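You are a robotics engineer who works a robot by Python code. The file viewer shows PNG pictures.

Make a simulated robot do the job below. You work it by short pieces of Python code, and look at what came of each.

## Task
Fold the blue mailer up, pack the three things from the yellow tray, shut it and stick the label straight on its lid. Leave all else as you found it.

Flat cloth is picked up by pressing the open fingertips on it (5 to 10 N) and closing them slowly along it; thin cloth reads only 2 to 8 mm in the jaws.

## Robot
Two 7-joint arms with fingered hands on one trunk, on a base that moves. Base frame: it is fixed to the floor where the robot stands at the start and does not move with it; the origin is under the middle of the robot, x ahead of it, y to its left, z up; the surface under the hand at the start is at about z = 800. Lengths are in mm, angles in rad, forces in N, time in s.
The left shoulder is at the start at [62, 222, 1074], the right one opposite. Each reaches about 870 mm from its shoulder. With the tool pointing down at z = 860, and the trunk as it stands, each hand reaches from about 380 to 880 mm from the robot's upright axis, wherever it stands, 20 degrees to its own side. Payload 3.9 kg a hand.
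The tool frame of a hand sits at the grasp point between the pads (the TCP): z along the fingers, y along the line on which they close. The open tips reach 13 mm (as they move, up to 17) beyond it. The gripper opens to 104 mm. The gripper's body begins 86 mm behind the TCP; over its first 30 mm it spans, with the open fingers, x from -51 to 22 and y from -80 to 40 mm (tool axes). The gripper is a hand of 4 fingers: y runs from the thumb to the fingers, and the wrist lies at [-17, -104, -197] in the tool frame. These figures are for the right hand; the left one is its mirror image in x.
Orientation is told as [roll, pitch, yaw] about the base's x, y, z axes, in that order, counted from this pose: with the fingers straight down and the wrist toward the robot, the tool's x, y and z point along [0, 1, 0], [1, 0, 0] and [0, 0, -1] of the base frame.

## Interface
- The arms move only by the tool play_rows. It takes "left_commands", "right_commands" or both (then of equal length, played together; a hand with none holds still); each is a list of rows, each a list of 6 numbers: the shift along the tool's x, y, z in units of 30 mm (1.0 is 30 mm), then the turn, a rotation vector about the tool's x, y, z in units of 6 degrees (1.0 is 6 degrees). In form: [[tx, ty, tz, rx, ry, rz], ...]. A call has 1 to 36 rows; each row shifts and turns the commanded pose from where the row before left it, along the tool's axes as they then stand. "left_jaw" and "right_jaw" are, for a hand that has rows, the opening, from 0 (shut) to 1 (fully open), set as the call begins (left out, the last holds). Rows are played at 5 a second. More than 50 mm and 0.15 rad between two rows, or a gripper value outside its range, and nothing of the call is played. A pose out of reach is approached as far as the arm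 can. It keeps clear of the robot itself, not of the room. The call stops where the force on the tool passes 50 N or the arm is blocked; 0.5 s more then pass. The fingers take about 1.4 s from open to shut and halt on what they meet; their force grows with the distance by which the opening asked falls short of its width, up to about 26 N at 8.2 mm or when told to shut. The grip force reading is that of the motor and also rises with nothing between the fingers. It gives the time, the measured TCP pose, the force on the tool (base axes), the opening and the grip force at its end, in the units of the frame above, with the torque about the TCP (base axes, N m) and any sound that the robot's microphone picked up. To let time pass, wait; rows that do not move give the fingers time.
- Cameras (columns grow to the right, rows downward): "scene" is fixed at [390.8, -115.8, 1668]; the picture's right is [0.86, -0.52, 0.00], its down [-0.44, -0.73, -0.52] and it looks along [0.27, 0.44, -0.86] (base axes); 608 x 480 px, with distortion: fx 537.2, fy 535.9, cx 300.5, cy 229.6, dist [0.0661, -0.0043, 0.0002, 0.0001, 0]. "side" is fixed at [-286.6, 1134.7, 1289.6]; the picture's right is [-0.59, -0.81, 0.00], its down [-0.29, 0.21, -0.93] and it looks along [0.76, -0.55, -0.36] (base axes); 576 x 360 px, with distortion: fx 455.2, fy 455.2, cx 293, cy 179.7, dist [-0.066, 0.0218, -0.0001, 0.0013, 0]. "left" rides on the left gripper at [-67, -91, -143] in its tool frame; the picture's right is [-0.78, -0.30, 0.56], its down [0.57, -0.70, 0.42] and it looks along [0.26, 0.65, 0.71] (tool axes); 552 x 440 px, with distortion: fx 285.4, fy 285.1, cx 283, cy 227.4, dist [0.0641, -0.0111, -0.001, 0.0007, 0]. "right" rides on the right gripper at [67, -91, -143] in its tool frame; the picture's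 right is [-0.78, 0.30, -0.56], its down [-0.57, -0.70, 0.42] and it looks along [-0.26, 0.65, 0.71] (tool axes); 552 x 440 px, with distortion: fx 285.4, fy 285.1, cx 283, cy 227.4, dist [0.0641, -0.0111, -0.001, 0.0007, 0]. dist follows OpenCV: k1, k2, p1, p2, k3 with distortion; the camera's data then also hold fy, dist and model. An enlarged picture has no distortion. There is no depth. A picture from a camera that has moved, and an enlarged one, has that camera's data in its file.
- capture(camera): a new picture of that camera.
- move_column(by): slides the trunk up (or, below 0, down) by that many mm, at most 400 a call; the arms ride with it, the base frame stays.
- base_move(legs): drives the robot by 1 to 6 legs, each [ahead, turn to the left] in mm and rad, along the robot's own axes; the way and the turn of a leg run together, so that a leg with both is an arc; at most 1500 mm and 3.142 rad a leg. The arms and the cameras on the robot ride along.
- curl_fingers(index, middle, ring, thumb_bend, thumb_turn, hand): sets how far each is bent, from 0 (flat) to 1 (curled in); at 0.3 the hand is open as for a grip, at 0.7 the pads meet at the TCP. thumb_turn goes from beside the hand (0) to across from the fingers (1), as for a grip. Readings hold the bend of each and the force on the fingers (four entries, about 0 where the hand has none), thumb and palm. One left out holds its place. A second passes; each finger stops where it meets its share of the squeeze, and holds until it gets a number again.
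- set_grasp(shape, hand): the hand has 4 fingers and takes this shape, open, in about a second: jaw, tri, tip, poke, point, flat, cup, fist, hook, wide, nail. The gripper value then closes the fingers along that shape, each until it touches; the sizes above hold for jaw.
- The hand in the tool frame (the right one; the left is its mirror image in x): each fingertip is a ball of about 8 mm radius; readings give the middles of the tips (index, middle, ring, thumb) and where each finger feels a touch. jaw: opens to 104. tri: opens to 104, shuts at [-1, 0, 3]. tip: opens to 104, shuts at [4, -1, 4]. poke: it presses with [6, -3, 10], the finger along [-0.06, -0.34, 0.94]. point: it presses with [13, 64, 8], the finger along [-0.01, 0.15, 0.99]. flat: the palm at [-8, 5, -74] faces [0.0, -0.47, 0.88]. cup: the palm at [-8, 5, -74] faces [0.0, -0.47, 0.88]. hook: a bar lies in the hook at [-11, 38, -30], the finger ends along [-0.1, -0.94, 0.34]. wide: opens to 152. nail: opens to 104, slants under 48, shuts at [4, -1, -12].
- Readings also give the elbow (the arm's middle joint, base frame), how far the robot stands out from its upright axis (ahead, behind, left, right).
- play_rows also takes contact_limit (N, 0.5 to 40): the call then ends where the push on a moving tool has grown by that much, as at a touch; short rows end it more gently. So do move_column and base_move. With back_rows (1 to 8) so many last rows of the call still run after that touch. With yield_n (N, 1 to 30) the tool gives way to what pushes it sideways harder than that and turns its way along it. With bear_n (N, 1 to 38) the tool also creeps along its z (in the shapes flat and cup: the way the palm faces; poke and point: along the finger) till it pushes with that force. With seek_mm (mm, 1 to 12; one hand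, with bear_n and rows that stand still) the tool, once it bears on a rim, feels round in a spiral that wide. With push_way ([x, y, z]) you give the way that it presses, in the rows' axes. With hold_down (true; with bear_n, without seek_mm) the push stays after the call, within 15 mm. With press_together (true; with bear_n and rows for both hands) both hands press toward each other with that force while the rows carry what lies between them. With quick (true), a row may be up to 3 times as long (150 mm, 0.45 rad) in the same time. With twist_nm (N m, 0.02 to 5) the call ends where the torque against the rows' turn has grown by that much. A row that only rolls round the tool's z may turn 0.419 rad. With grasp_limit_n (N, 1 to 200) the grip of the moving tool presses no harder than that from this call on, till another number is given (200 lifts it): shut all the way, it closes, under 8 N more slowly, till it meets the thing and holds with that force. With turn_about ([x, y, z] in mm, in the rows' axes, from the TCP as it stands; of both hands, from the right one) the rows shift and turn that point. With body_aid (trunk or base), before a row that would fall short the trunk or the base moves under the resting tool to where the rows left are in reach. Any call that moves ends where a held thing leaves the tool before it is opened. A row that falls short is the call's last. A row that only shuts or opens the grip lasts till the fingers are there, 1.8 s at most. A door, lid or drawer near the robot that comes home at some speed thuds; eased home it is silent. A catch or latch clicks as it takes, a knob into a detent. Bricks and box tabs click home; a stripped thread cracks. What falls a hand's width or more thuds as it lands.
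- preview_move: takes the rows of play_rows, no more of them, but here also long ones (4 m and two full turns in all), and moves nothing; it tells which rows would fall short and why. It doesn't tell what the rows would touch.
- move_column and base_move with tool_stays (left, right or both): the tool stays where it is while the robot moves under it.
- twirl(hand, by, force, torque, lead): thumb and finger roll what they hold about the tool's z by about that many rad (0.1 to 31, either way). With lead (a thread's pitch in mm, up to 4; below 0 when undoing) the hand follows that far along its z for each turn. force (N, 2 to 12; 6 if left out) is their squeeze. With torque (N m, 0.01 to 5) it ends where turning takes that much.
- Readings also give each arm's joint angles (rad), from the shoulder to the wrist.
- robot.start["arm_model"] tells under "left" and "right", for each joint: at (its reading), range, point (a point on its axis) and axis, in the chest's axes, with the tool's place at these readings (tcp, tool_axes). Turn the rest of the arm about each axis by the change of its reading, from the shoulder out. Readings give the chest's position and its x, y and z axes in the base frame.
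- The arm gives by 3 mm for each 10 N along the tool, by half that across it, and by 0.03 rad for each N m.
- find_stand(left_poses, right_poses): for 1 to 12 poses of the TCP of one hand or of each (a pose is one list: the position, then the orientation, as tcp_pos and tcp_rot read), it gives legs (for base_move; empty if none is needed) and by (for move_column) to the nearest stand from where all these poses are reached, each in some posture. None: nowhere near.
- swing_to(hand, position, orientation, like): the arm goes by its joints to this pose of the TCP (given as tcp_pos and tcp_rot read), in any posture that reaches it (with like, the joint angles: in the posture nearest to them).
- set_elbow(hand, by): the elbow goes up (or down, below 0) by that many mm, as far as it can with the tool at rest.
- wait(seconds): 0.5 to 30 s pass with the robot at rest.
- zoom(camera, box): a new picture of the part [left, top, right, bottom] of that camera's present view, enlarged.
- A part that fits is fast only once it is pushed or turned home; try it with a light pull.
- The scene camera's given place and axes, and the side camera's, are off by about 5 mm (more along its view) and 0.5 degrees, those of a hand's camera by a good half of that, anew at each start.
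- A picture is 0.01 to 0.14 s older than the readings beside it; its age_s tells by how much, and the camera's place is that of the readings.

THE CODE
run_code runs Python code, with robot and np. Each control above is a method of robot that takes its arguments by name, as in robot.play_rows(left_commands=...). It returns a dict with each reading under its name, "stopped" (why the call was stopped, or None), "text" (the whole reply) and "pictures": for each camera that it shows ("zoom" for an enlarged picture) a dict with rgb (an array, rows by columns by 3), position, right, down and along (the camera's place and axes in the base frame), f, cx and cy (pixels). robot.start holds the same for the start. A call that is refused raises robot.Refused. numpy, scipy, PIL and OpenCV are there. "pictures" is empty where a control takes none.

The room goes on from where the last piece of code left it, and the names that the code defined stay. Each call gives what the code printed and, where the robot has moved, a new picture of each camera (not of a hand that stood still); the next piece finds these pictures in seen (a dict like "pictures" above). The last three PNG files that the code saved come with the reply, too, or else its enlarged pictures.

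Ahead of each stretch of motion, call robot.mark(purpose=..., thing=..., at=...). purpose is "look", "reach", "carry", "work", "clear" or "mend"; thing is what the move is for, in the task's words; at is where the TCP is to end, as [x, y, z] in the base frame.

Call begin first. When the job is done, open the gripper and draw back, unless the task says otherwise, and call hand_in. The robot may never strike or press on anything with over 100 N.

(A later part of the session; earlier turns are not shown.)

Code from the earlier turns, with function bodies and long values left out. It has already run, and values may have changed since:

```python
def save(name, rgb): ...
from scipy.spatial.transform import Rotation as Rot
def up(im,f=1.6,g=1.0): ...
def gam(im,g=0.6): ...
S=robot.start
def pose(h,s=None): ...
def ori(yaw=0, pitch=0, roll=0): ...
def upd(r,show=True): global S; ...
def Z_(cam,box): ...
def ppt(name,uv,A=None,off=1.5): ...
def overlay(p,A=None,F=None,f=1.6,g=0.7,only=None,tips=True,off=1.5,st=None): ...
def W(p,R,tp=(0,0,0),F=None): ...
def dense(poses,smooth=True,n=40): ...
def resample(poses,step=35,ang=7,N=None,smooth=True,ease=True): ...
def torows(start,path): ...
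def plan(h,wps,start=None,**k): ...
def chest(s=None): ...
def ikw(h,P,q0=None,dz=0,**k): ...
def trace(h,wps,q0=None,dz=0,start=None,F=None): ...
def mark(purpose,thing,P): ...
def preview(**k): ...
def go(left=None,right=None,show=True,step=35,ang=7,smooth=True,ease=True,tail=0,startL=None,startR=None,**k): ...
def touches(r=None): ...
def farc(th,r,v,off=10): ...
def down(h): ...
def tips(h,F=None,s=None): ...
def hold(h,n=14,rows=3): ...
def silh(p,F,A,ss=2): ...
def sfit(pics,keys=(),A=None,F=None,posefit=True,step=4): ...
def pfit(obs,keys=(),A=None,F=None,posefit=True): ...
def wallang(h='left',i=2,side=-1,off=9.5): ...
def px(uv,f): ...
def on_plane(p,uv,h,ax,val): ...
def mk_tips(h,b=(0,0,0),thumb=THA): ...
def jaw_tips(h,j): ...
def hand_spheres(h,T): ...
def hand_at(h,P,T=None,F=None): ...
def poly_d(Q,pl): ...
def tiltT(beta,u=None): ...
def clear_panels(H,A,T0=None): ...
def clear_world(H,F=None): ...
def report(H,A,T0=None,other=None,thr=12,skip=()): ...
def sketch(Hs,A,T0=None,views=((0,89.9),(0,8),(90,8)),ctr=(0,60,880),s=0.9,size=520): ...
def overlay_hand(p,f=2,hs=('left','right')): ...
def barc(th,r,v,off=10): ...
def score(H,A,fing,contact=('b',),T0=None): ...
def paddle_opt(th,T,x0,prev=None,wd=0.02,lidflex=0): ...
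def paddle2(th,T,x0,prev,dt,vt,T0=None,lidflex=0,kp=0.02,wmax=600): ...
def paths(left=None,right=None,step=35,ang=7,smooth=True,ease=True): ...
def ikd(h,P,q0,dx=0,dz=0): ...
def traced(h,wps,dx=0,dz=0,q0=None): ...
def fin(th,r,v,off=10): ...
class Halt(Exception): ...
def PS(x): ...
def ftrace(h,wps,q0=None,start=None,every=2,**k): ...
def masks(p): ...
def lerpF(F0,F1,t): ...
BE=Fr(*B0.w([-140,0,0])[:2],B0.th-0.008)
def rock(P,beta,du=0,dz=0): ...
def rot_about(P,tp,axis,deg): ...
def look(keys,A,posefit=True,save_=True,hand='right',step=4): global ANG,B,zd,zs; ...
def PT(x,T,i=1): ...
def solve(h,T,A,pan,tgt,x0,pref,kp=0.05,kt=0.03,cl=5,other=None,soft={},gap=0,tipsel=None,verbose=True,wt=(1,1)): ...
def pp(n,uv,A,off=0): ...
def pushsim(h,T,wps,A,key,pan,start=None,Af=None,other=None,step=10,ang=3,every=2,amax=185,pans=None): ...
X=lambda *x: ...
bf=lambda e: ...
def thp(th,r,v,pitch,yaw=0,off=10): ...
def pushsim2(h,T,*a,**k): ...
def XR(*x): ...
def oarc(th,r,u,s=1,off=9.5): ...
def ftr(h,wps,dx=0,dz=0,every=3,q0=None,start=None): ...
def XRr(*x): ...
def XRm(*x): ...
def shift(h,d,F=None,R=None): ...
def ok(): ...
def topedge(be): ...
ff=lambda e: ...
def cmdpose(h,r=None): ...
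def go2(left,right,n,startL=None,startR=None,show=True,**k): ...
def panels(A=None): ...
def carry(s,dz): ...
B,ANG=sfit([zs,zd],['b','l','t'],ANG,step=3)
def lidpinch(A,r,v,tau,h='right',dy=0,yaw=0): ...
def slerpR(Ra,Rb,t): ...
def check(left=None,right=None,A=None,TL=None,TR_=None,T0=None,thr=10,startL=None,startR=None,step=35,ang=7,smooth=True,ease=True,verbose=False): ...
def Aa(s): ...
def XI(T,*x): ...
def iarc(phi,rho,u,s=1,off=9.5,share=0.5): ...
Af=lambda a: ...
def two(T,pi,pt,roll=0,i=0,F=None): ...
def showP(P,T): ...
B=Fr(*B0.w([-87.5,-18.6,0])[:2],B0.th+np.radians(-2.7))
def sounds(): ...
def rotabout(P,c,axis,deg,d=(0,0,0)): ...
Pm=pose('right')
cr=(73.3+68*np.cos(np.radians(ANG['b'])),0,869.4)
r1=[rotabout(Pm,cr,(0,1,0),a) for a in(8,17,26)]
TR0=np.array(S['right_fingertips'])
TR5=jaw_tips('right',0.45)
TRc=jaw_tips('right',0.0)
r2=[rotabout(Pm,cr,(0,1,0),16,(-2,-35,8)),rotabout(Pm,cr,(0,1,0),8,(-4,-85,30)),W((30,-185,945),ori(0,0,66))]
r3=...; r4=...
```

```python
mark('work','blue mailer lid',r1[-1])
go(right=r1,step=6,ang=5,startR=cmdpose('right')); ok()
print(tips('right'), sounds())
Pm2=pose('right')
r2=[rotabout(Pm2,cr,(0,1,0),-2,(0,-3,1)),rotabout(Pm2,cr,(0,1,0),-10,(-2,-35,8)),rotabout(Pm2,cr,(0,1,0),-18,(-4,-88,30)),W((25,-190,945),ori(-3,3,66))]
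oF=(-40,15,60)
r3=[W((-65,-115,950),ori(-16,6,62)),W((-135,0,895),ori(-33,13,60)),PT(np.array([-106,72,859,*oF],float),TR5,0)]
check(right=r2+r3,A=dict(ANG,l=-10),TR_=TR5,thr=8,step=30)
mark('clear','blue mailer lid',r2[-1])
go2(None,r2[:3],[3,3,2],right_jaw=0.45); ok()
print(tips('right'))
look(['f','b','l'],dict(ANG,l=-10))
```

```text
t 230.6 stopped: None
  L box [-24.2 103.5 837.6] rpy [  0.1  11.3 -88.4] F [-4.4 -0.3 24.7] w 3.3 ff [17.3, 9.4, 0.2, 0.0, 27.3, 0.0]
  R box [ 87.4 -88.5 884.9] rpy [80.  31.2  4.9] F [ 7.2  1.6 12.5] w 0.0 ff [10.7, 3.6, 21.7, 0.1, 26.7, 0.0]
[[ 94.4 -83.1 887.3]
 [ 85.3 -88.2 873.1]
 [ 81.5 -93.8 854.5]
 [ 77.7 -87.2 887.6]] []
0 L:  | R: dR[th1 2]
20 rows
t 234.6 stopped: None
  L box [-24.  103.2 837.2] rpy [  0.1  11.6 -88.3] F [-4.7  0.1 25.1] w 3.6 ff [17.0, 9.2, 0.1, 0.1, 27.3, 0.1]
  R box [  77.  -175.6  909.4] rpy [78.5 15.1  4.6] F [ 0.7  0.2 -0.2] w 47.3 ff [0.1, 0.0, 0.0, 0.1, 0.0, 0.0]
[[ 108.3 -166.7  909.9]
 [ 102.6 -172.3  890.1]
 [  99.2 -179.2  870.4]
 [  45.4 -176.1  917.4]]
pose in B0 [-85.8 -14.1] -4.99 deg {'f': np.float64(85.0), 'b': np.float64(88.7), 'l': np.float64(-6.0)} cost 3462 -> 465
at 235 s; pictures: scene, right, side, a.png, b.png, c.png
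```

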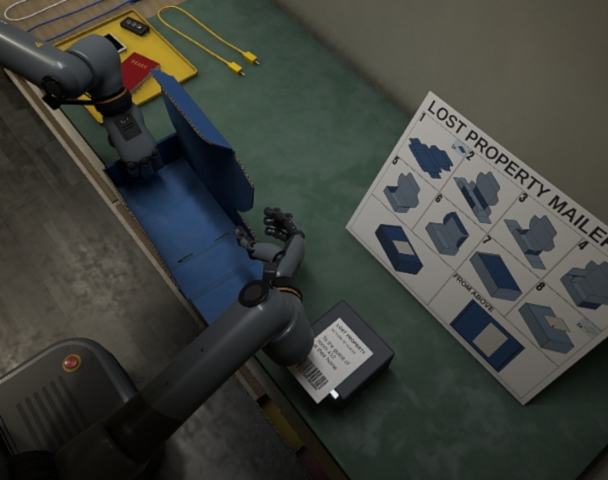

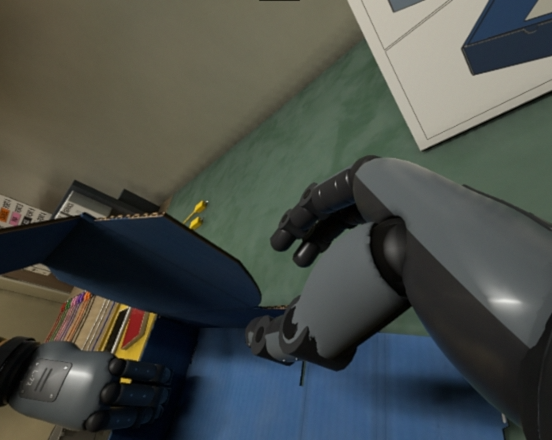

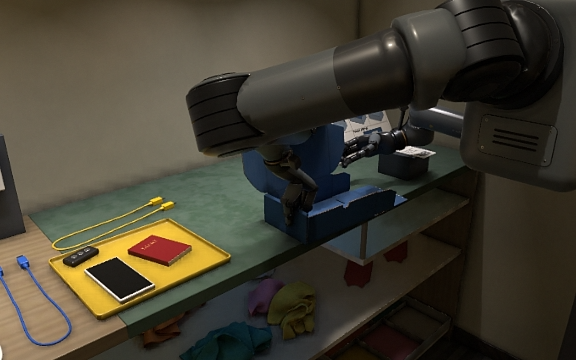

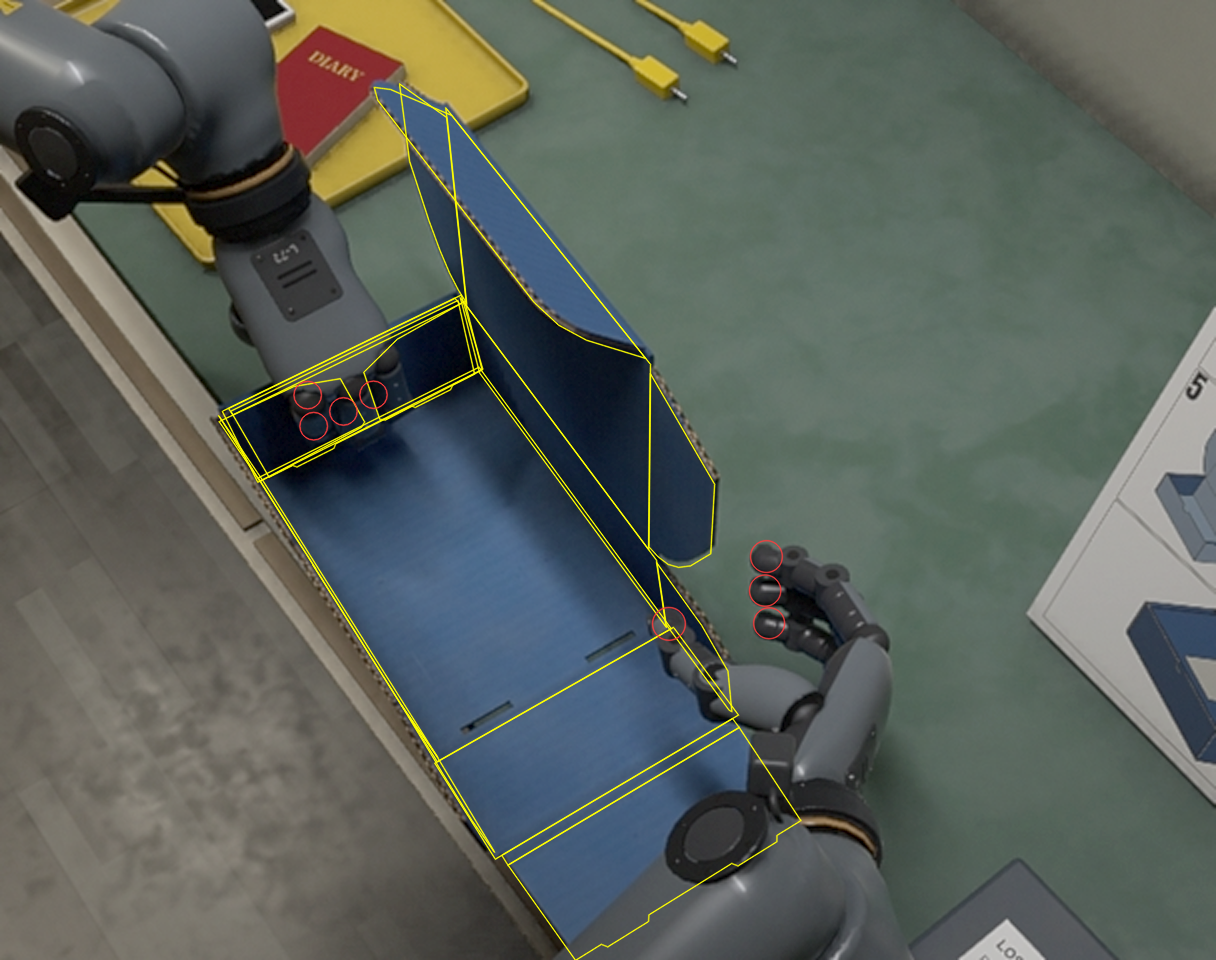

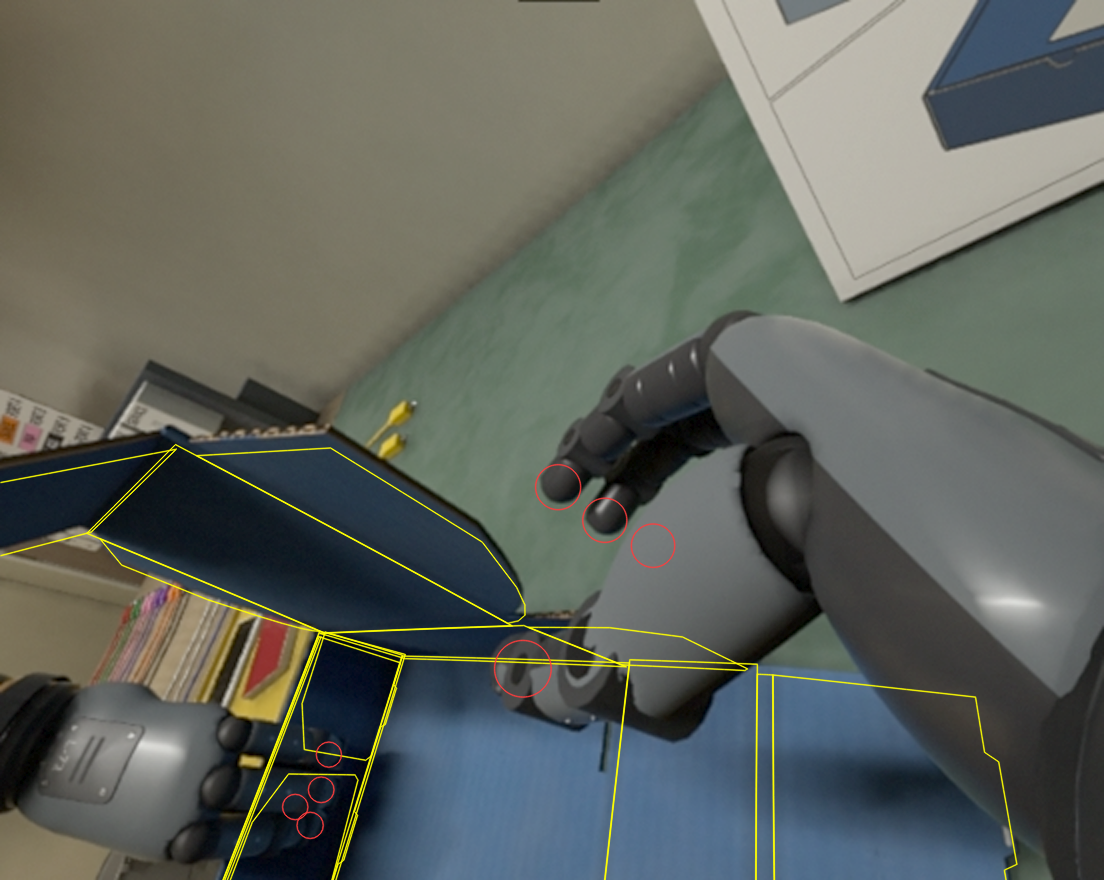

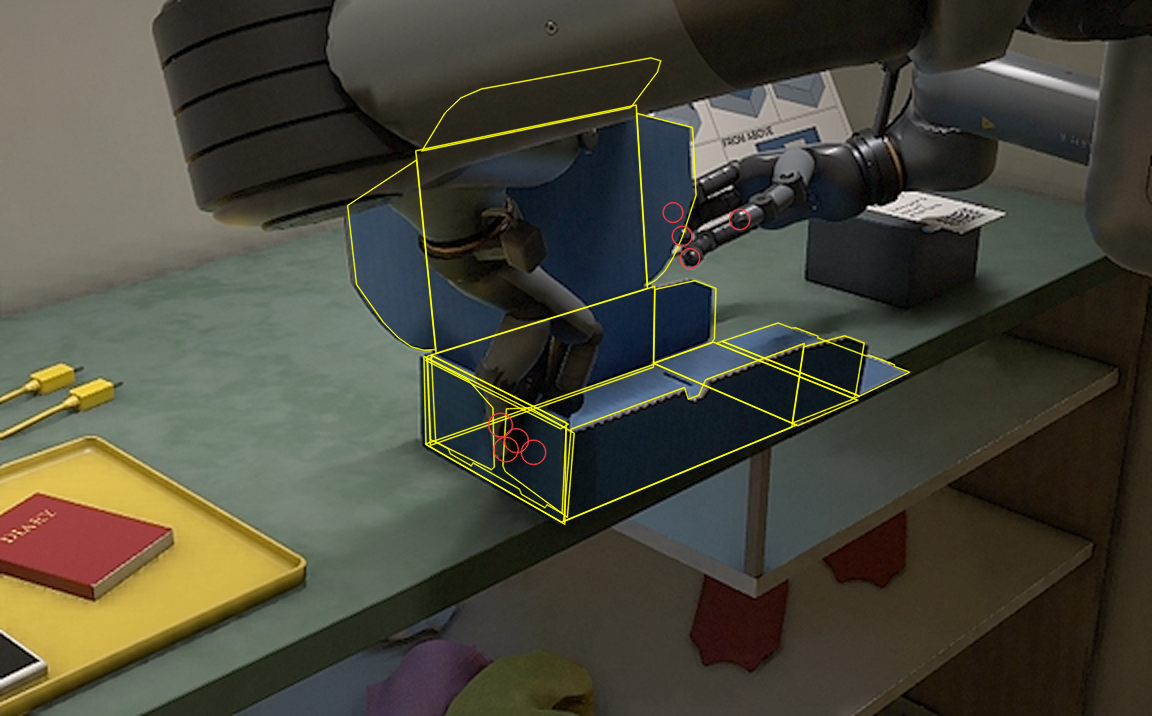

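```python
r3=[W((30,-190,942),ori(-3,8,68)),W((-65,-115,950),ori(-16,8,62)),W((-135,0,895),ori(-33,13,60)),PT(np.array([-100,72,859,*oF],float),TR5,0)]
check(right=r3,TR_=TR5,thr=8,step=30)
mark('reach','blue mailer front wall',r3[-1])
go(right=r3,step=32); ok()
print(tips('right'))
r4=[PT(np.array([-76,72,859,*oF],float),TR5,0)]
mark('work','blue mailer front wall',r4[-1])
rows=torows(pose('right'),resample([pose('right')]+r4,N=6,ease=False))+[[0.]*6]*2
upd(robot.play_rows(right_commands=rows,left_commands=[[0.]*6]*len(rows),left_jaw=0.0,grasp_limit_n=14)); ok()
print(tips('right'),tips('left'),[k for k in S if not k.startswith(('left','right'))],sounds())
z=Z_('left',[300,180,400,280]); save('b.png',gam(up(z['rgb'],1.6),0.5))
z=Z_('scene',[95,140,196,220]); save('c.png',gam(up(z['rgb'],1.6),0.45))
```

```text
18 rows
t 239.9 stopped: None
  L box [-25.9 103.2 836.9] rpy [  0.1  11.5 -87.6] F [-3.6  0.  22.3] w 3.6 ff [17.5, 9.6, 0.1, 0.0, 26.7, 0.0]
  R box [-124.9   82.7  845.3] rpy [ 60.  -14.8 -39.8] F [0.1 0.3 0.9] w 47.3 ff [0.1, 0.0, 0.0, 0.1, 0.1, 0.0]
[[ -97.7   71.5  859.3]
 [-102.1   60.3  841.7]
 [-105.8   46.9  825.7]
 [-147.7  104.   836. ]]
t 242.0 stopped: None
  L box [-22.4 103.7 834.8] rpy [  0.2  11.6 -87.6] F [ 0.7 -1.9 18.1] w 4.4 ff [12.1, 4.3, 0.1, 0.1, 14.7, 0.0]
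  R box [-104.8   83.9  847. ] rpy [ 60.3 -15.  -40.6] F [-6.7 -1.6  1.1] w 45.3 ff [3.4, 3.4, 0.1, 0.1, 0.0, 0.0]
[[ -79.    71.8  860.4]
 [ -81.9   62.   843.6]
 [ -86.    47.9  827.4]
 [-127.3  105.5  837.6]] [[-30.1 104.3 831.4]
 [-11.1 102.6 832.9]
 [  7.3 100.8 834.7]
 [-22.6 123.6 836.9]] ['stopped', 'text', 'time_s', 'trunk travel left (down, up)', 'robot x, y, heading', 'stands out', 'chest position', 'chest axes', 'heard', 'pictures'] ['heard: click, click']
at 242 s; pictures: scene, right, side, b.png, c.png
```

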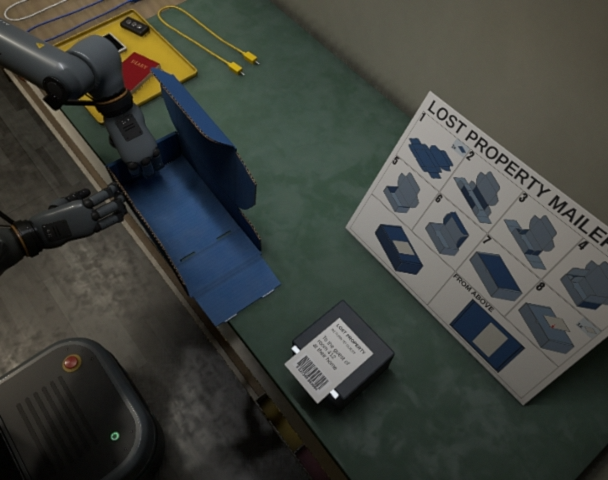

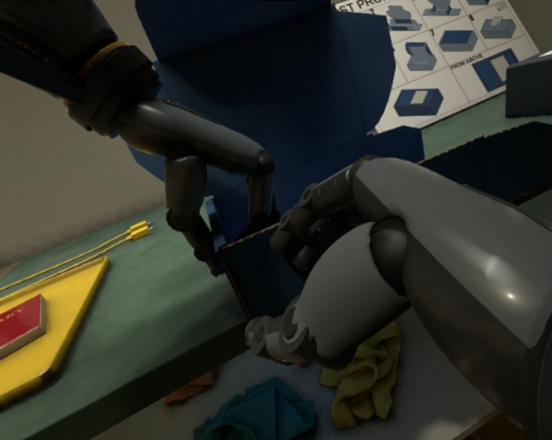

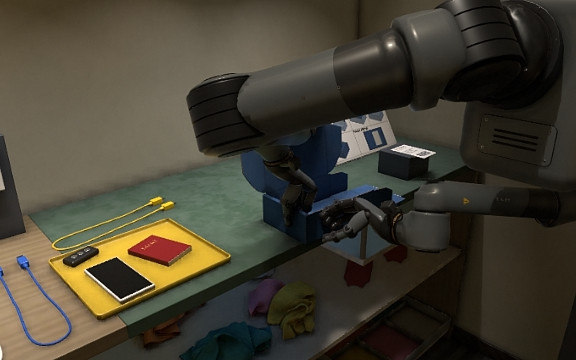

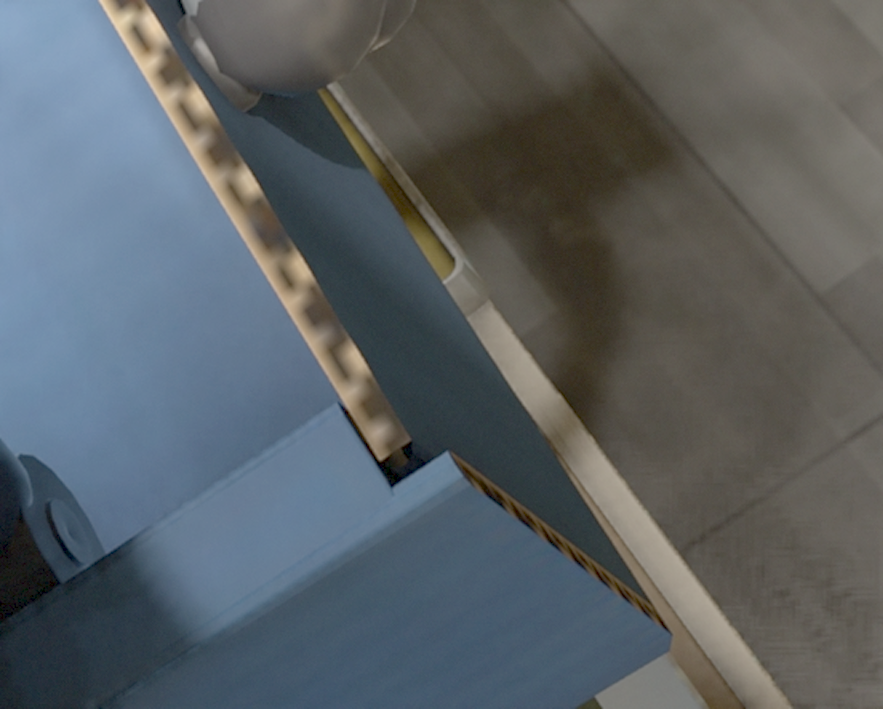

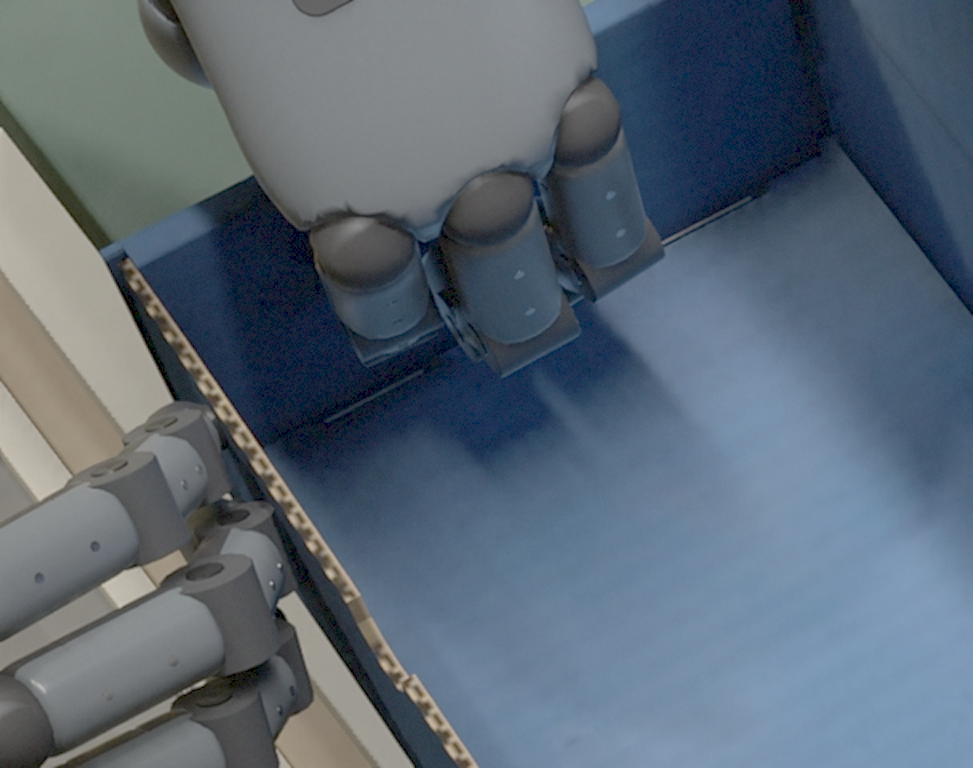

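```python
ANG.update(rL=90,iL=90,f=91)
look(['f','b','l'],ANG,save_=False)
print('table edge u at v=-232:', B.l(BE.w([0,BE.l(B.w([0,-232,0]))[1],0])))
def earR(e,rho,z,back=True,off=9.5):
    t=np.radians(e); s=1 if back else -1
    return (s*(73.3-rho*np.sin(t)+off*np.cos(t)),-110.2-rho*np.cos(t)-off*np.sin(t),z)
HL=hand_at('left',pose('left'))
rb0=[XI(TR5,-112,55,866,-38,14,60),XI(TR5,-95,-70,935,-26,8,60),XI(TR5,20,-175,950,-12,0,60),XI(TR5,96,-186,915,-5,0,60),XI(TR5,97,-166,858,-5,0,60)]
check(right=rb0,TR_=TR5,thr=8,step=25,startR=cmdpose('right'))
rb1=[XI(TR5,*earR(15,47,855),-6,0,60),XI(TR5,*earR(45,45,854),-10,0,60),XI(TR5,*earR(80,45,853),-18,0,58),XI(TR5,*earR(115,47,852),-30,2,56),XI(TR5,*earR(145,50,850),-42,8,54),XI(TR5,*earR(170,52,848),-48,14,52)]
ps=pushsim('right',TR5,rb1,ANG,'ebR','ebR',start=rb0[-1],other=HL,step=6,ang=2,every=2)
go(right=rb0+rb1,dry=True,step=35,ang=8)
```

```text
pose in B0 [-81.8 -11.2] -3.92 deg {'f': np.float64(90.1), 'b': np.float64(88.6), 'l': np.float64(-5.9)} cost 2053 -> 656
table edge u at v=-232: [ -44.132 -234.673    0.   ]
0 L:  | R: f[mid2 8]
22 rows
0 [  90. -174.  840.] ebR=0 gap 7  
2 [  79. -171.  838.] ebR=5 idxT ebR at [ 128. -161.] edge0°  
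4 [  68. -167.  837.] ebR=19 idxT ebR at [ 127. -157.] edge0°  
6 [  57. -163.  837.] ebR=33 idxT ebR at [ 126. -156.] edge0°  
8 [  46. -158.  836.] ebR=47 idxT ebR at [ 125. -156.] edge0°  
10 [  38. -151.  836.] ebR=60 idxT ebR at [ 125. -156.] edge0°  
12 [  30. -143.  836.] ebR=73 idxT ebR at [ 124. -156.] edge0°  
14 [  26. -134.  836.] ebR=85 idxT ebR at [ 124. -156.] edge0°  
16 [  24. -124.  836.] ebR=97 idxT ebR at [ 123. -156.] edge0°  
18 [  22. -115.  835.] ebR=108 idxT ebR at [ 123. -157.] edge0°  f[th1 3 th2 3] efR[palm 1 th1 4 th2 5]
20 [  22. -107.  835.] ebR=117 idxT ebR at [ 123. -159.] edge0°  f[th1 2 th2 3] efR[palm -6]
22 [ 23. -99. 835.] ebR=125 idxT ebR at [ 122. -160.] edge0°  f[th1 2 th2 4] efR[palm -10]
24 [ 26. -92. 834.] ebR=134 idxT ebR at [ 122. -160.] edge0°  f[th1 4] efR[palm -11]
26 [ 30. -86. 834.] ebR=143 idxT ebR at [ 121. -161.] edge0°  f[palm -5] efR[palm -14]
28 [ 36. -80. 833.] ebR=152 idxT ebR at [ 120. -162.] edge0°  f[palm -16] efR[palm -14]
30 [ 44. -74. 833.] ebR=163 idxT ebR at [ 120. -162.] edge0°  f[palm -16] efR[palm -8]
31 [ 49. -72. 832.] ebR=169 idxT ebR at [ 119. -163.] edge0°  f[palm -16] efR[palm -1]
every row is in reach
right fingertips at the last pose, as now bent (base frame): [[542.0, 439.0, 846.0], [536.0, 428.0, 831.0], [529.0, 413.0, 817.0], [494.0, 474.0, 825.0]]
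at 242 s; pictures: scene, side, 503_zoom.png, 504_zoom.png
```

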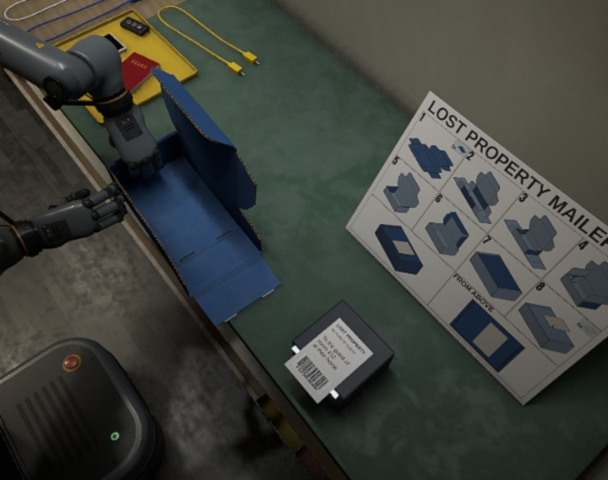

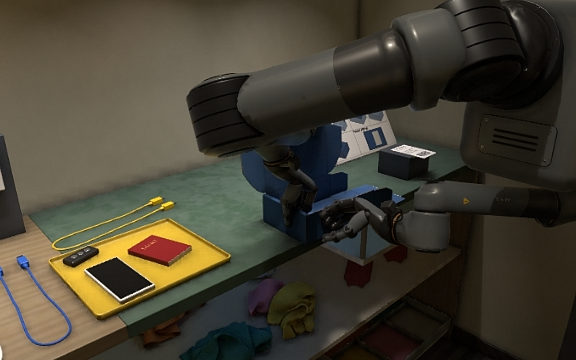

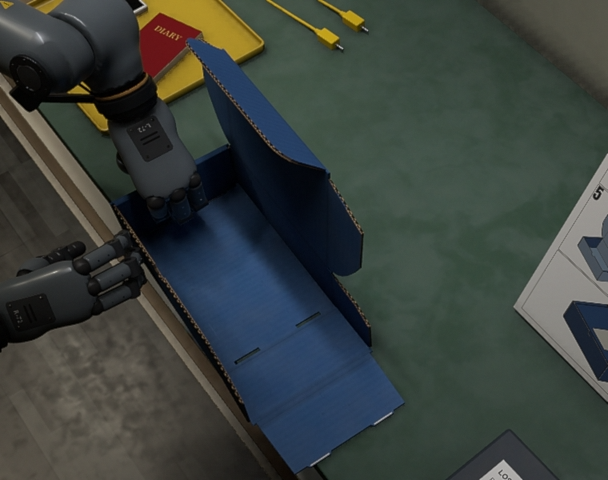

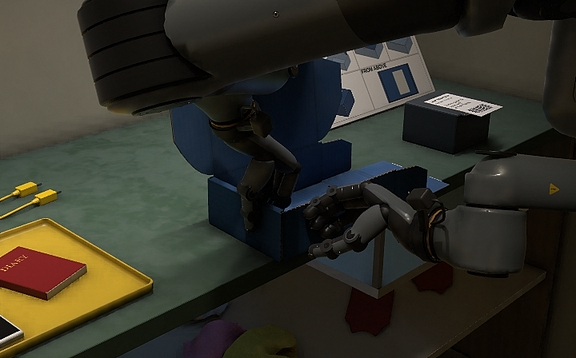

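```python
for e,rho,z,o in [(110,48,855,(-20,0,45)),(110,48,855,(-15,0,50)),(140,52,855,(-32,5,42)),(140,52,855,(-25,10,42)),(170,55,855,(-40,14,38)),(170,55,855,(-30,20,38)),(170,55,855,(-45,10,42)),(170,55,855,(-20,25,35)),(170,55,857,(-35,20,42))]:
    P=XI(TR5,*earR(e,rho,z),*o); print(e,o,report(hand_at('right',P,TR5),dict(ANG,ebR=e),other=HL,thr=14))
```

```text
110 (-20, 0, 45) f[th2 10] efR[th2 12] ebR[idxT 0 idx3 3 idx2 9]
110 (-15, 0, 50) f[th2 9] efR[th2 9] ebR[idxT 0 idx3 3 idx2 9 midT 13] oR[ringT 14]
140 (-32, 5, 42) f[th2 14] ebR[idxT 1 idx3 3 idx2 6]
140 (-25, 10, 42) f[th1 8 th2 8] efR[palm 12] ebR[idxT 1 idx3 2 idx2 5 midT 13]
170 (-40, 14, 38) f[palm 11] b[idx2 9 idx3 10 idxT 11 mid2 13] l[idx2 10 idx3 11] ebR[idxT 1 idx3 2 idx2 3 mid2 9]
170 (-30, 20, 38) f[palm 3] b[mid2 9 idx2 9 idx3 9 idxT 11] l[idx2 9 idx3 10 mid2 12] efR[palm 6] ebR[idx3 1 idxT 1 idx2 2 mid2 4]
170 (-45, 10, 42) f[palm 9] b[idx2 10 idx3 10 idxT 11] l[idx2 10 idx3 11] ebR[idxT 1 idx3 2 idx2 3 mid2 10]
170 (-20, 25, 35) base[thT 13] f[palm 2] b[mid2 5 mid3 7 idx2 8 idx3 9] l[mid2 7 idx2 8 idx3 10 mid1 12] efR[palm 2] ebR[mid2 0 idx3 1 idxT 1 mid3 2] dR[mid2 11 mid1 13]
170 (-35, 20, 42) f[palm -2] b[idx2 10 idx3 10 mid2 11 idxT 11] l[idx2 10 idx3 11 mid2 14] efR[palm 4] ebR[idxT 1 idx3 2 idx2 4 mid2 6]
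at 242 s; pictures: none, as the robot has not moved
```

```python
rb0=[XI(TR5,-112,55,866,-38,14,60),XI(TR5,-95,-70,935,-26,8,58),XI(TR5,20,-175,950,-12,0,56),XI(TR5,96,-186,915,-5,0,55),XI(TR5,97,-166,860,-5,0,55)]
rb1=[XI(TR5,*earR(15,47,856),-6,0,55),XI(TR5,*earR(45,46,855),-9,0,53),XI(TR5,*earR(80,46,855),-14,0,49),XI(TR5,*earR(110,48,855),-20,0,45),XI(TR5,*earR(140,52,855),-32,4,41),XI(TR5,*earR(171,55,855),-42,10,37)]
check(right=rb0,TR_=TR5,thr=8,step=25,startR=cmdpose('right'))
ps=pushsim('right',TR5,rb1,ANG,'ebR','ebR',start=rb0[-1],other=HL,step=6,ang=2,every=4)
rf0=[XI(TR5,*earR(135,52,859),-32,4,40),XI(TR5,*earR(95,50,880),-24,0,42),XI(TR5,-10,-145,930,-22,0,46),XI(TR5,-85,-160,930,-22,0,52),XI(TR5,-104,-158,895,-24,0,56),XI(TR5,-100,-156,858,-25,0,58)]
print('between'); check(right=rf0,A=lambda s:dict(ANG,ebR=max(90,171-330*s)),TR_=TR5,thr=8,step=20,startR=rb1[-1])
F_=lambda e,rho,z,*o: XI(TR5,*earR(e,rho,z,False),*o)
rf1=[F_(15,45,855,-24,0,58),F_(50,44,854,-20,0,57),F_(85,44,854,-15,0,56),F_(115,46,854,-8,0,55),F_(145,50,854,-2,0,55),F_(171,54,854,2,0,55)]
ps=pushsim('right',TR5,rf1,dict(ANG,ebR=90),'efR','efR',start=rf0[-1],other=HL,step=6,ang=2,every=3)
go(right=rb0+rb1+rf0+rf1,dry=True,step=45,ang=8,smooth=False) if 0 else None
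for seg in (rb0+rb1,rb0+rb1+rf0+rf1):
    ps_=[pose('right')]+seg; r=robot.preview_move(right_commands=torows(ps_[0],ps_[1:])); print(r['text'][:300])
```

```text
0 L:  | R: f[mid2 8]
22 rows
0 [  90. -176.  842.] ebR=0 gap 7  
4 [  68. -169.  839.] ebR=19 idxT ebR at [ 128. -157.] edge0°  
8 [  46. -161.  839.] ebR=46 idxT ebR at [ 126. -157.] edge0°  
12 [  29. -146.  839.] ebR=73 idxT ebR at [ 126. -157.] edge0°  
16 [  22. -126.  840.] ebR=99 idxT ebR at [ 126. -158.] edge0°  
20 [  21. -107.  841.] ebR=120 idxT ebR at [ 126. -160.] edge0°  
24 [ 25. -92. 842.] ebR=137 idxT ebR at [ 126. -163.] edge0°  
28 [ 34. -79. 842.] ebR=154 idxT ebR at [ 126. -165.] edge0°  
31 [ 46. -71. 843.] ebR=170 idxT ebR at [ 126. -166.] edge0°  
between
0 L:  | R: ebR[idxT -8 idx3 -7 idx2 -4 midT 6]
1 L:  | R: ebR[idxT -9 idx3 -8 idx2 -2 midT 5]
2 L:  | R: ebR[idxT -7 idx3 -7 idx2 1 midT 3]
3 L:  | R: ebR[idxT -1 idx3 -0 midT 1 mid3 4]
17 rows
0 [ -98. -166.  840.] efR=-1 gap 5  
3 [ -81. -166.  838.] efR=11 idx3 efR at [-133. -165.] edge9°  
6 [ -63. -163.  837.] efR=31 idxT efR at [-126. -154.] edge0°  
9 [ -46. -153.  837.] efR=56 idxT efR at [-126. -154.] edge0°  
12 [ -34. -138.  837.] efR=80 idxT efR at [-126. -154.] edge0°  
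15 [ -30. -118.  837.] efR=106 idxT efR at [-126. -154.] edge0°  
18 [-31. -98. 837.] efR=130 idxT efR at [-126. -158.] edge0°  
21 [-41. -81. 837.] efR=152 idxT efR at [-126. -161.] edge0°  
24 [-55. -70. 837.] efR=171 idxT efR at [-126. -164.] edge0°  
right hand would fall short: row 9, 10, 11 (row 9: joint 5 at its end (1 is at the shoulder); short by 8.0 mm and 0.035 rad; another posture of the arm reaches the last pose; with body_aid the robot looks for a place from which the rows are in reach)
right fingertips at the last pose, as now bent (b
right hand would fall short: row 9, 10, 11, 12, 13, 14, 15, 16 (row 9: joint 5 at its end (1 is at the shoulder); short by 8.0 mm and 0.035 rad; another posture of the arm reaches the last pose; with body_aid the robot looks for a place from which the rows are in reach)
right fingertips at the last
at 242 s; pictures: scene, side
```

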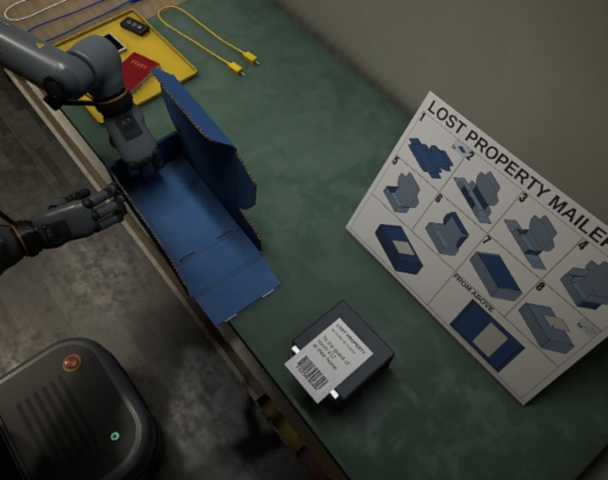

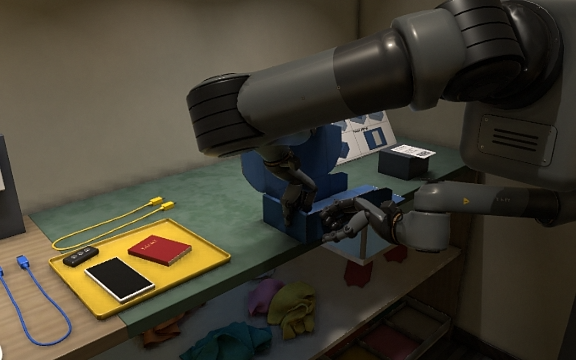

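```python
def pv(h,seg,start=None,step=None,ang=None):
    st=start or pose(h)
    rows=torows(st,resample([st]+list(seg),step=step,ang=ang,ease=False) if step else seg)
    r=robot.preview_move(**{h+'_commands':rows}); t=r['text'].split('\n')[0]; print(len(rows),t[:230]); return 'every row' in t
ftr('right',rb0+rb1,every=2)
back=[XI(TR5,-104,70,860,*oF),W((-135,0,895),ori(-33,13,60)),W((-65,-115,950),ori(-16,8,62)),W((30,-190,942),ori(-3,8,68))]
ftr('right',back+rb0[-2:]+rb1,every=2)
pv('right',back+rb0[-2:]+rb1); pv('right',back+rb0[-2:]+rb1,step=32,ang=7)
pv('right',rb0+rb1,step=32,ang=7)
```

```text
dx 0 dz 0 maxerr 62 max joint step 0.38
  q4  2.1  2.3  2.5  2.5  2.5  2.4  2.2  1.9  1.8  2.0  2.1  2.1  2.0
  q5  1.8  2.1  2.4  2.8  2.8  2.8  2.8  2.7  2.5  2.6  2.8  2.8  2.8
  q6  0.9  0.8  0.8  0.7  0.6  0.4  0.2  0.0  0.0  0.3  0.7  1.1  1.3
  q7 -0.8 -1.0 -1.0 -1.0 -0.6 -0.3 -0.2 -0.1 -0.1 -0.1 -0.2 -0.3 -0.9
dx 0 dz 0 maxerr 63 max joint step 0.41
  q4  2.0  2.3  2.4  2.5  2.4  2.2  2.0  1.9  1.9  1.9  2.1  2.1  2.1  2.0
  q5  1.8  2.0  2.3  2.7  2.8  2.8  2.6  2.5  2.4  2.4  2.8  2.8  2.8  2.8
  q6  0.9  0.8  0.8  0.7  0.5  0.2 -0.2 -0.1  0.0  0.1  0.5  0.9  1.2  1.4
  q7 -0.8 -0.9 -1.0 -0.9 -0.7 -0.5 -0.3 -0.1  0.1  0.1 -0.2 -0.2 -0.5 -1.0
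12 every row is in reach
24 right hand would fall short: row 20, 21, 22, 23, 24 (row 20: joint 5 at its end (1 is at the shoulder); short by 4.0 mm and 0.017 rad; another posture of the arm reaches the last pose; with body_aid the robot looks for a place fro
24 right hand would fall short: row 20, 21, 22, 23, 24 (row 20: joint 5 at its end (1 is at the shoulder); short by 6.0 mm and 0.017 rad; another posture of the arm reaches the last pose; with body_aid the robot looks for a place fro
at 242 s; pictures: scene, side
```

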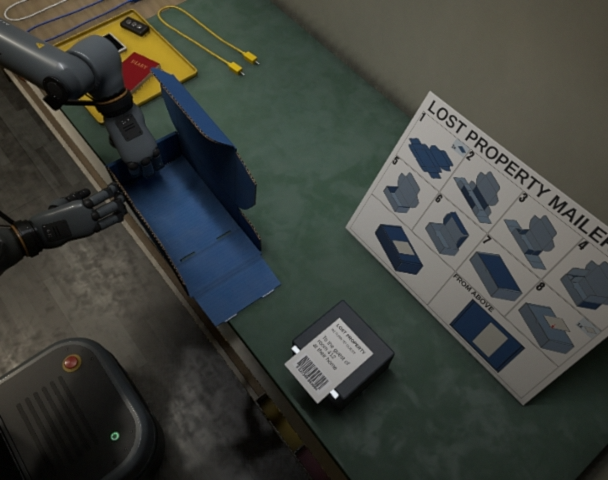

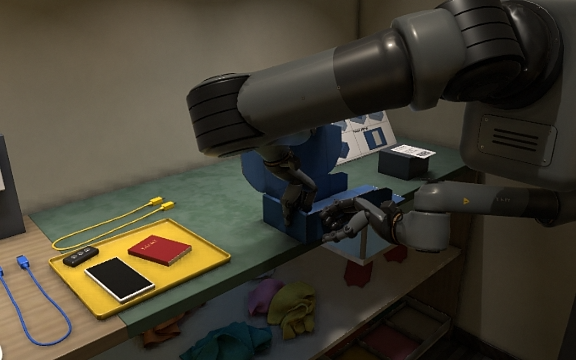

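```python
rb0=[XI(TR5,-112,55,866,-38,14,60),XI(TR5,-90,-70,935,-20,8,62),XI(TR5,20,-175,950,8,0,64),XI(TR5,96,-188,915,18,0,55),XI(TR5,97,-168,860,15,0,46)]
rb1=[XI(TR5,*earR(15,48,856),11,0,44),XI(TR5,*earR(45,47,855),3,0,42),XI(TR5,*earR(80,47,855),-8,0,41),XI(TR5,*earR(110,49,855),-19,0,40),XI(TR5,*earR(140,52,855),-32,4,39),XI(TR5,*earR(171,55,855),-42,10,37)]
ftr('right',rb0+rb1,every=2)
check(right=rb0,TR_=TR5,thr=8,step=25,startR=cmdpose('right'))
ps=pushsim('right',TR5,rb1,ANG,'ebR','ebR',start=rb0[-1],other=HL,step=6,ang=2,every=4)
pv('right',rb0+rb1,step=28,ang=6)
rf0=[XI(TR5,*earR(135,52,858),-32,4,38),XI(TR5,*earR(95,50,876),-20,0,38),XI(TR5,-5,-145,925,-14,0,38),XI(TR5,-85,-160,925,-14,0,40),XI(TR5,-106,-158,895,-16,0,42),XI(TR5,-102,-156,858,-18,0,42)]
rf1=[F_(15,45,855,-18,0,42),F_(50,44,854,-15,0,42),F_(85,44,854,-10,0,42),F_(115,47,854,-5,0,44),F_(145,52,854,0,0,46),F_(171,56,854,4,0,48)]
ftr('right',rb0+rb1+rf0+rf1,every=3)
pv('right',rb0+rb1+rf0+rf1)
```

```text
dx 0 dz 0 maxerr 0 max joint step 0.76
  q4  2.1  2.3  2.4  2.5  2.3  2.1  1.9  1.6  1.6  1.9  2.0  2.1  2.0  1.9
  q5  1.8  2.2  2.5  2.7  2.8  2.8  2.6  2.4  2.2  1.2  0.4  0.0 -0.3 -0.7
  q6  0.9  0.8  0.7  0.5  0.2 -0.2 -0.5 -0.7 -0.6 -0.1 -0.4 -0.7 -0.9 -1.0
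  q7 -0.8 -0.9 -0.9 -0.7 -0.5 -0.3 -0.2 -0.1 -0.1  0.9  1.4  1.5  1.7  1.8
0 L:  | R: f[mid2 8]
22 rows
0 [  95. -180.  844.] ebR=0 gap 8  
4 [  74. -173.  842.] ebR=15 idxT ebR at [ 128. -159.] edge0°  
8 [  53. -167.  841.] ebR=41 idxT ebR at [ 126. -158.] edge0°  
12 [  35. -155.  841.] ebR=64 idxT ebR at [ 126. -158.] edge0°  
16 [  25. -138.  842.] ebR=85 idxT ebR at [ 126. -158.] edge0°  
20 [  19. -120.  842.] ebR=106 idxT ebR at [ 126. -160.] edge0°  
24 [  21. -103.  842.] ebR=125 idxT ebR at [ 126. -161.] edge0°  
28 [ 26. -89. 842.] ebR=141 idxT ebR at [ 126. -163.] edge0°  
32 [ 38. -76. 843.] ebR=160 idxT ebR at [ 126. -164.] edge0°  
34 [ 46. -71. 843.] ebR=170 idxT ebR at [ 126. -166.] edge0°  
29 every row is in reach
dx 0 dz 0 maxerr 164 max joint step 0.80
  q4  2.1  2.4  2.5  2.2  1.8  1.6  1.9  2.1  2.1  2.0  2.2  2.4  2.5  2.4  2.2
  q5  1.8  2.3  2.7  2.8  2.6  2.3  2.0  2.8  2.8  2.8  2.8  2.8  2.8  2.8  2.8
  q6  0.9  0.7  0.5 -0.0 -0.5 -0.6  0.1  0.7  1.1  1.3  1.0  0.9  0.6  0.8  0.6
  q7 -0.8 -0.9 -0.7 -0.4 -0.2 -0.1  0.4  0.0 -0.2 -1.0 -1.6 -1.3 -0.7 -0.4 -0.3
23 every row is in reach
at 242 s; pictures: scene, side
```

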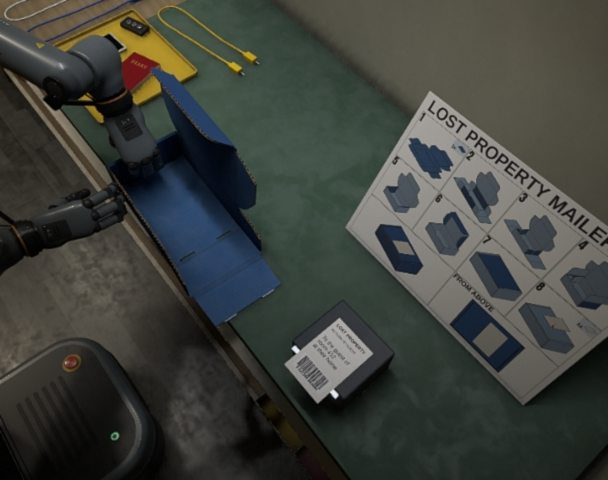

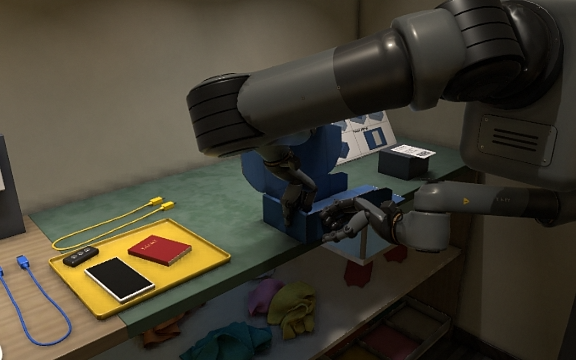

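```python
rb0=[XI(TR5,-112,55,866,-38,14,60),XI(TR5,-90,-70,935,-18,6,62),XI(TR5,20,-178,950,12,-4,60),XI(TR5,97,-192,915,24,-10,44),XI(TR5,98,-170,860,20,-12,33)]
rb1=[XI(TR5,*earR(15,50,855),15,-11,32),XI(TR5,*earR(45,48,854),7,-8,32),XI(TR5,*earR(80,48,854),-4,-4,33),XI(TR5,*earR(110,49,854),-17,0,35),XI(TR5,*earR(140,52,855),-31,5,36),XI(TR5,*earR(171,55,855),-42,10,36)]
ftr('right',rb0+rb1,every=2)
check(right=rb0,TR_=TR5,thr=10,step=25,startR=cmdpose('right'))
ps=pushsim('right',TR5,rb1,ANG,'ebR','ebR',start=rb0[-1],other=HL,step=6,ang=2,every=4)
pv('right',rb0+rb1,step=28,ang=6)
```

```text
dx 0 dz 0 maxerr 0 max joint step 0.46
  q4  2.1  2.3  2.4  2.5  2.4  2.2  1.9  1.6  1.6  1.7  2.0  2.1  2.1  2.0  1.9
  q5  1.8  2.2  2.5  2.8  2.8  2.8  2.6  2.3  2.1  1.7  0.9  0.3 -0.0 -0.3 -0.5
  q6  0.9  0.8  0.7  0.5  0.2 -0.2 -0.5 -0.7 -0.8 -0.6 -0.4 -0.5 -0.8 -1.0 -1.2
  q7 -0.8 -0.9 -0.9 -0.8 -0.4 -0.3 -0.1  0.0  0.1  0.5  1.3  1.7  1.9  2.0  2.1
0 L:  | R: f[mid2 8 idxT 8 idx3 8 idx2 9]
23 rows
0 [  96. -185.  848.] ebR=0 gap 9  
4 [  75. -179.  845.] ebR=13 idxT ebR at [ 127. -161.] edge0°  
8 [  54. -172.  843.] ebR=37 idxT ebR at [ 125. -159.] edge0°  
12 [  37. -160.  843.] ebR=60 idxT ebR at [ 125. -159.] edge0°  
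16 [  26. -144.  843.] ebR=81 idxT ebR at [ 125. -159.] edge0°  
20 [  21. -129.  842.] ebR=98 idxT ebR at [ 124. -160.] edge0°  
24 [  19. -114.  842.] ebR=113 idxT ebR at [ 125. -161.] edge0°  
28 [  22. -100.  843.] ebR=130 idxT ebR at [ 125. -162.] edge0°  
32 [ 28. -86. 843.] ebR=145 idxT ebR at [ 126. -164.] edge0°  
36 [ 42. -74. 843.] ebR=165 idxT ebR at [ 126. -165.] edge0°  
37 [ 46. -71. 843.] ebR=170 idxT ebR at [ 126. -166.] edge0°  
31 every row is in reach
at 242 s; pictures: scene, side
```

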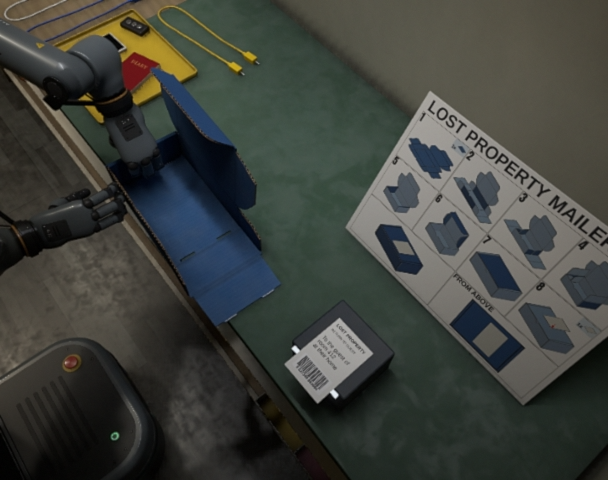

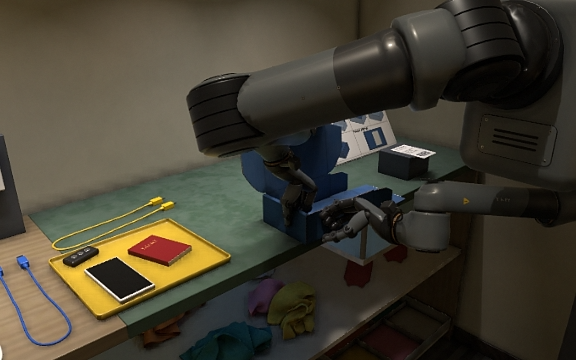

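```python
mark('work','blue mailer left wall (hold down)',pose('left'))
upd(robot.play_rows(left_commands=[[0.]*6]*3,left_jaw=0.0,grasp_limit_n=200,bear_n=24,hold_down=True,push_way=down('left'))); ok()
mark('reach','blue mailer back right ear',rb0[-1])
go(right=rb0,step=30,ang=6,startR=cmdpose('right'),grasp_limit_n=200); ok()
print(tips('right'),S['right_joint angles'],sounds())
look(['f','b','l'],ANG)
```

```text
t 243.1 stopped: None
  L box [-25.3 101.3 832.9] rpy [  0.5  11.5 -88.6] F [-1.6 -1.1 22.7] w 3.6 ff [19.5, 7.7, 0.8, 0.0, 27.5, 0.1]
  R box [-107.7   83.2  846. ] rpy [ 60.3 -15.  -41.3] F [-6.3 -0.7 -0.8] w 47.4 ff [1.3, 4.5, 0.0, 0.0, 0.0, 0.0]
t 247.6 stopped: None
  L box [-25.3 101.2 832.6] rpy [  0.3  11.4 -88.8] F [-0.3 -0.6 22.8] w 3.7 ff [19.2, 7.7, 0.9, 0.0, 27.3, 0.0]
  R box [  71.5 -192.6  864.3] rpy [33.1 12.  19.7] F [-0.6 -1.   0.9] w 47.5 ff [0.0, 0.0, 0.0, 0.0, 0.0, 0.0]
[[  96.6 -172.7  859.4]
 [ 100.7 -190.7  848.8]
 [ 105.6 -208.6  839.6]
 [  40.8 -202.3  869.4]] [0.799, 1.164, -1.098, 1.637, 1.756, -0.689, 0.344] []
pose in B0 [-81.4 -12.3] -4.07 deg {'f': np.float64(93.2), 'b': np.float64(88.7), 'l': np.float64(-6.0)} cost 555 -> 526
at 248 s; pictures: scene, right, side, a.png, b.png, c.png
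```

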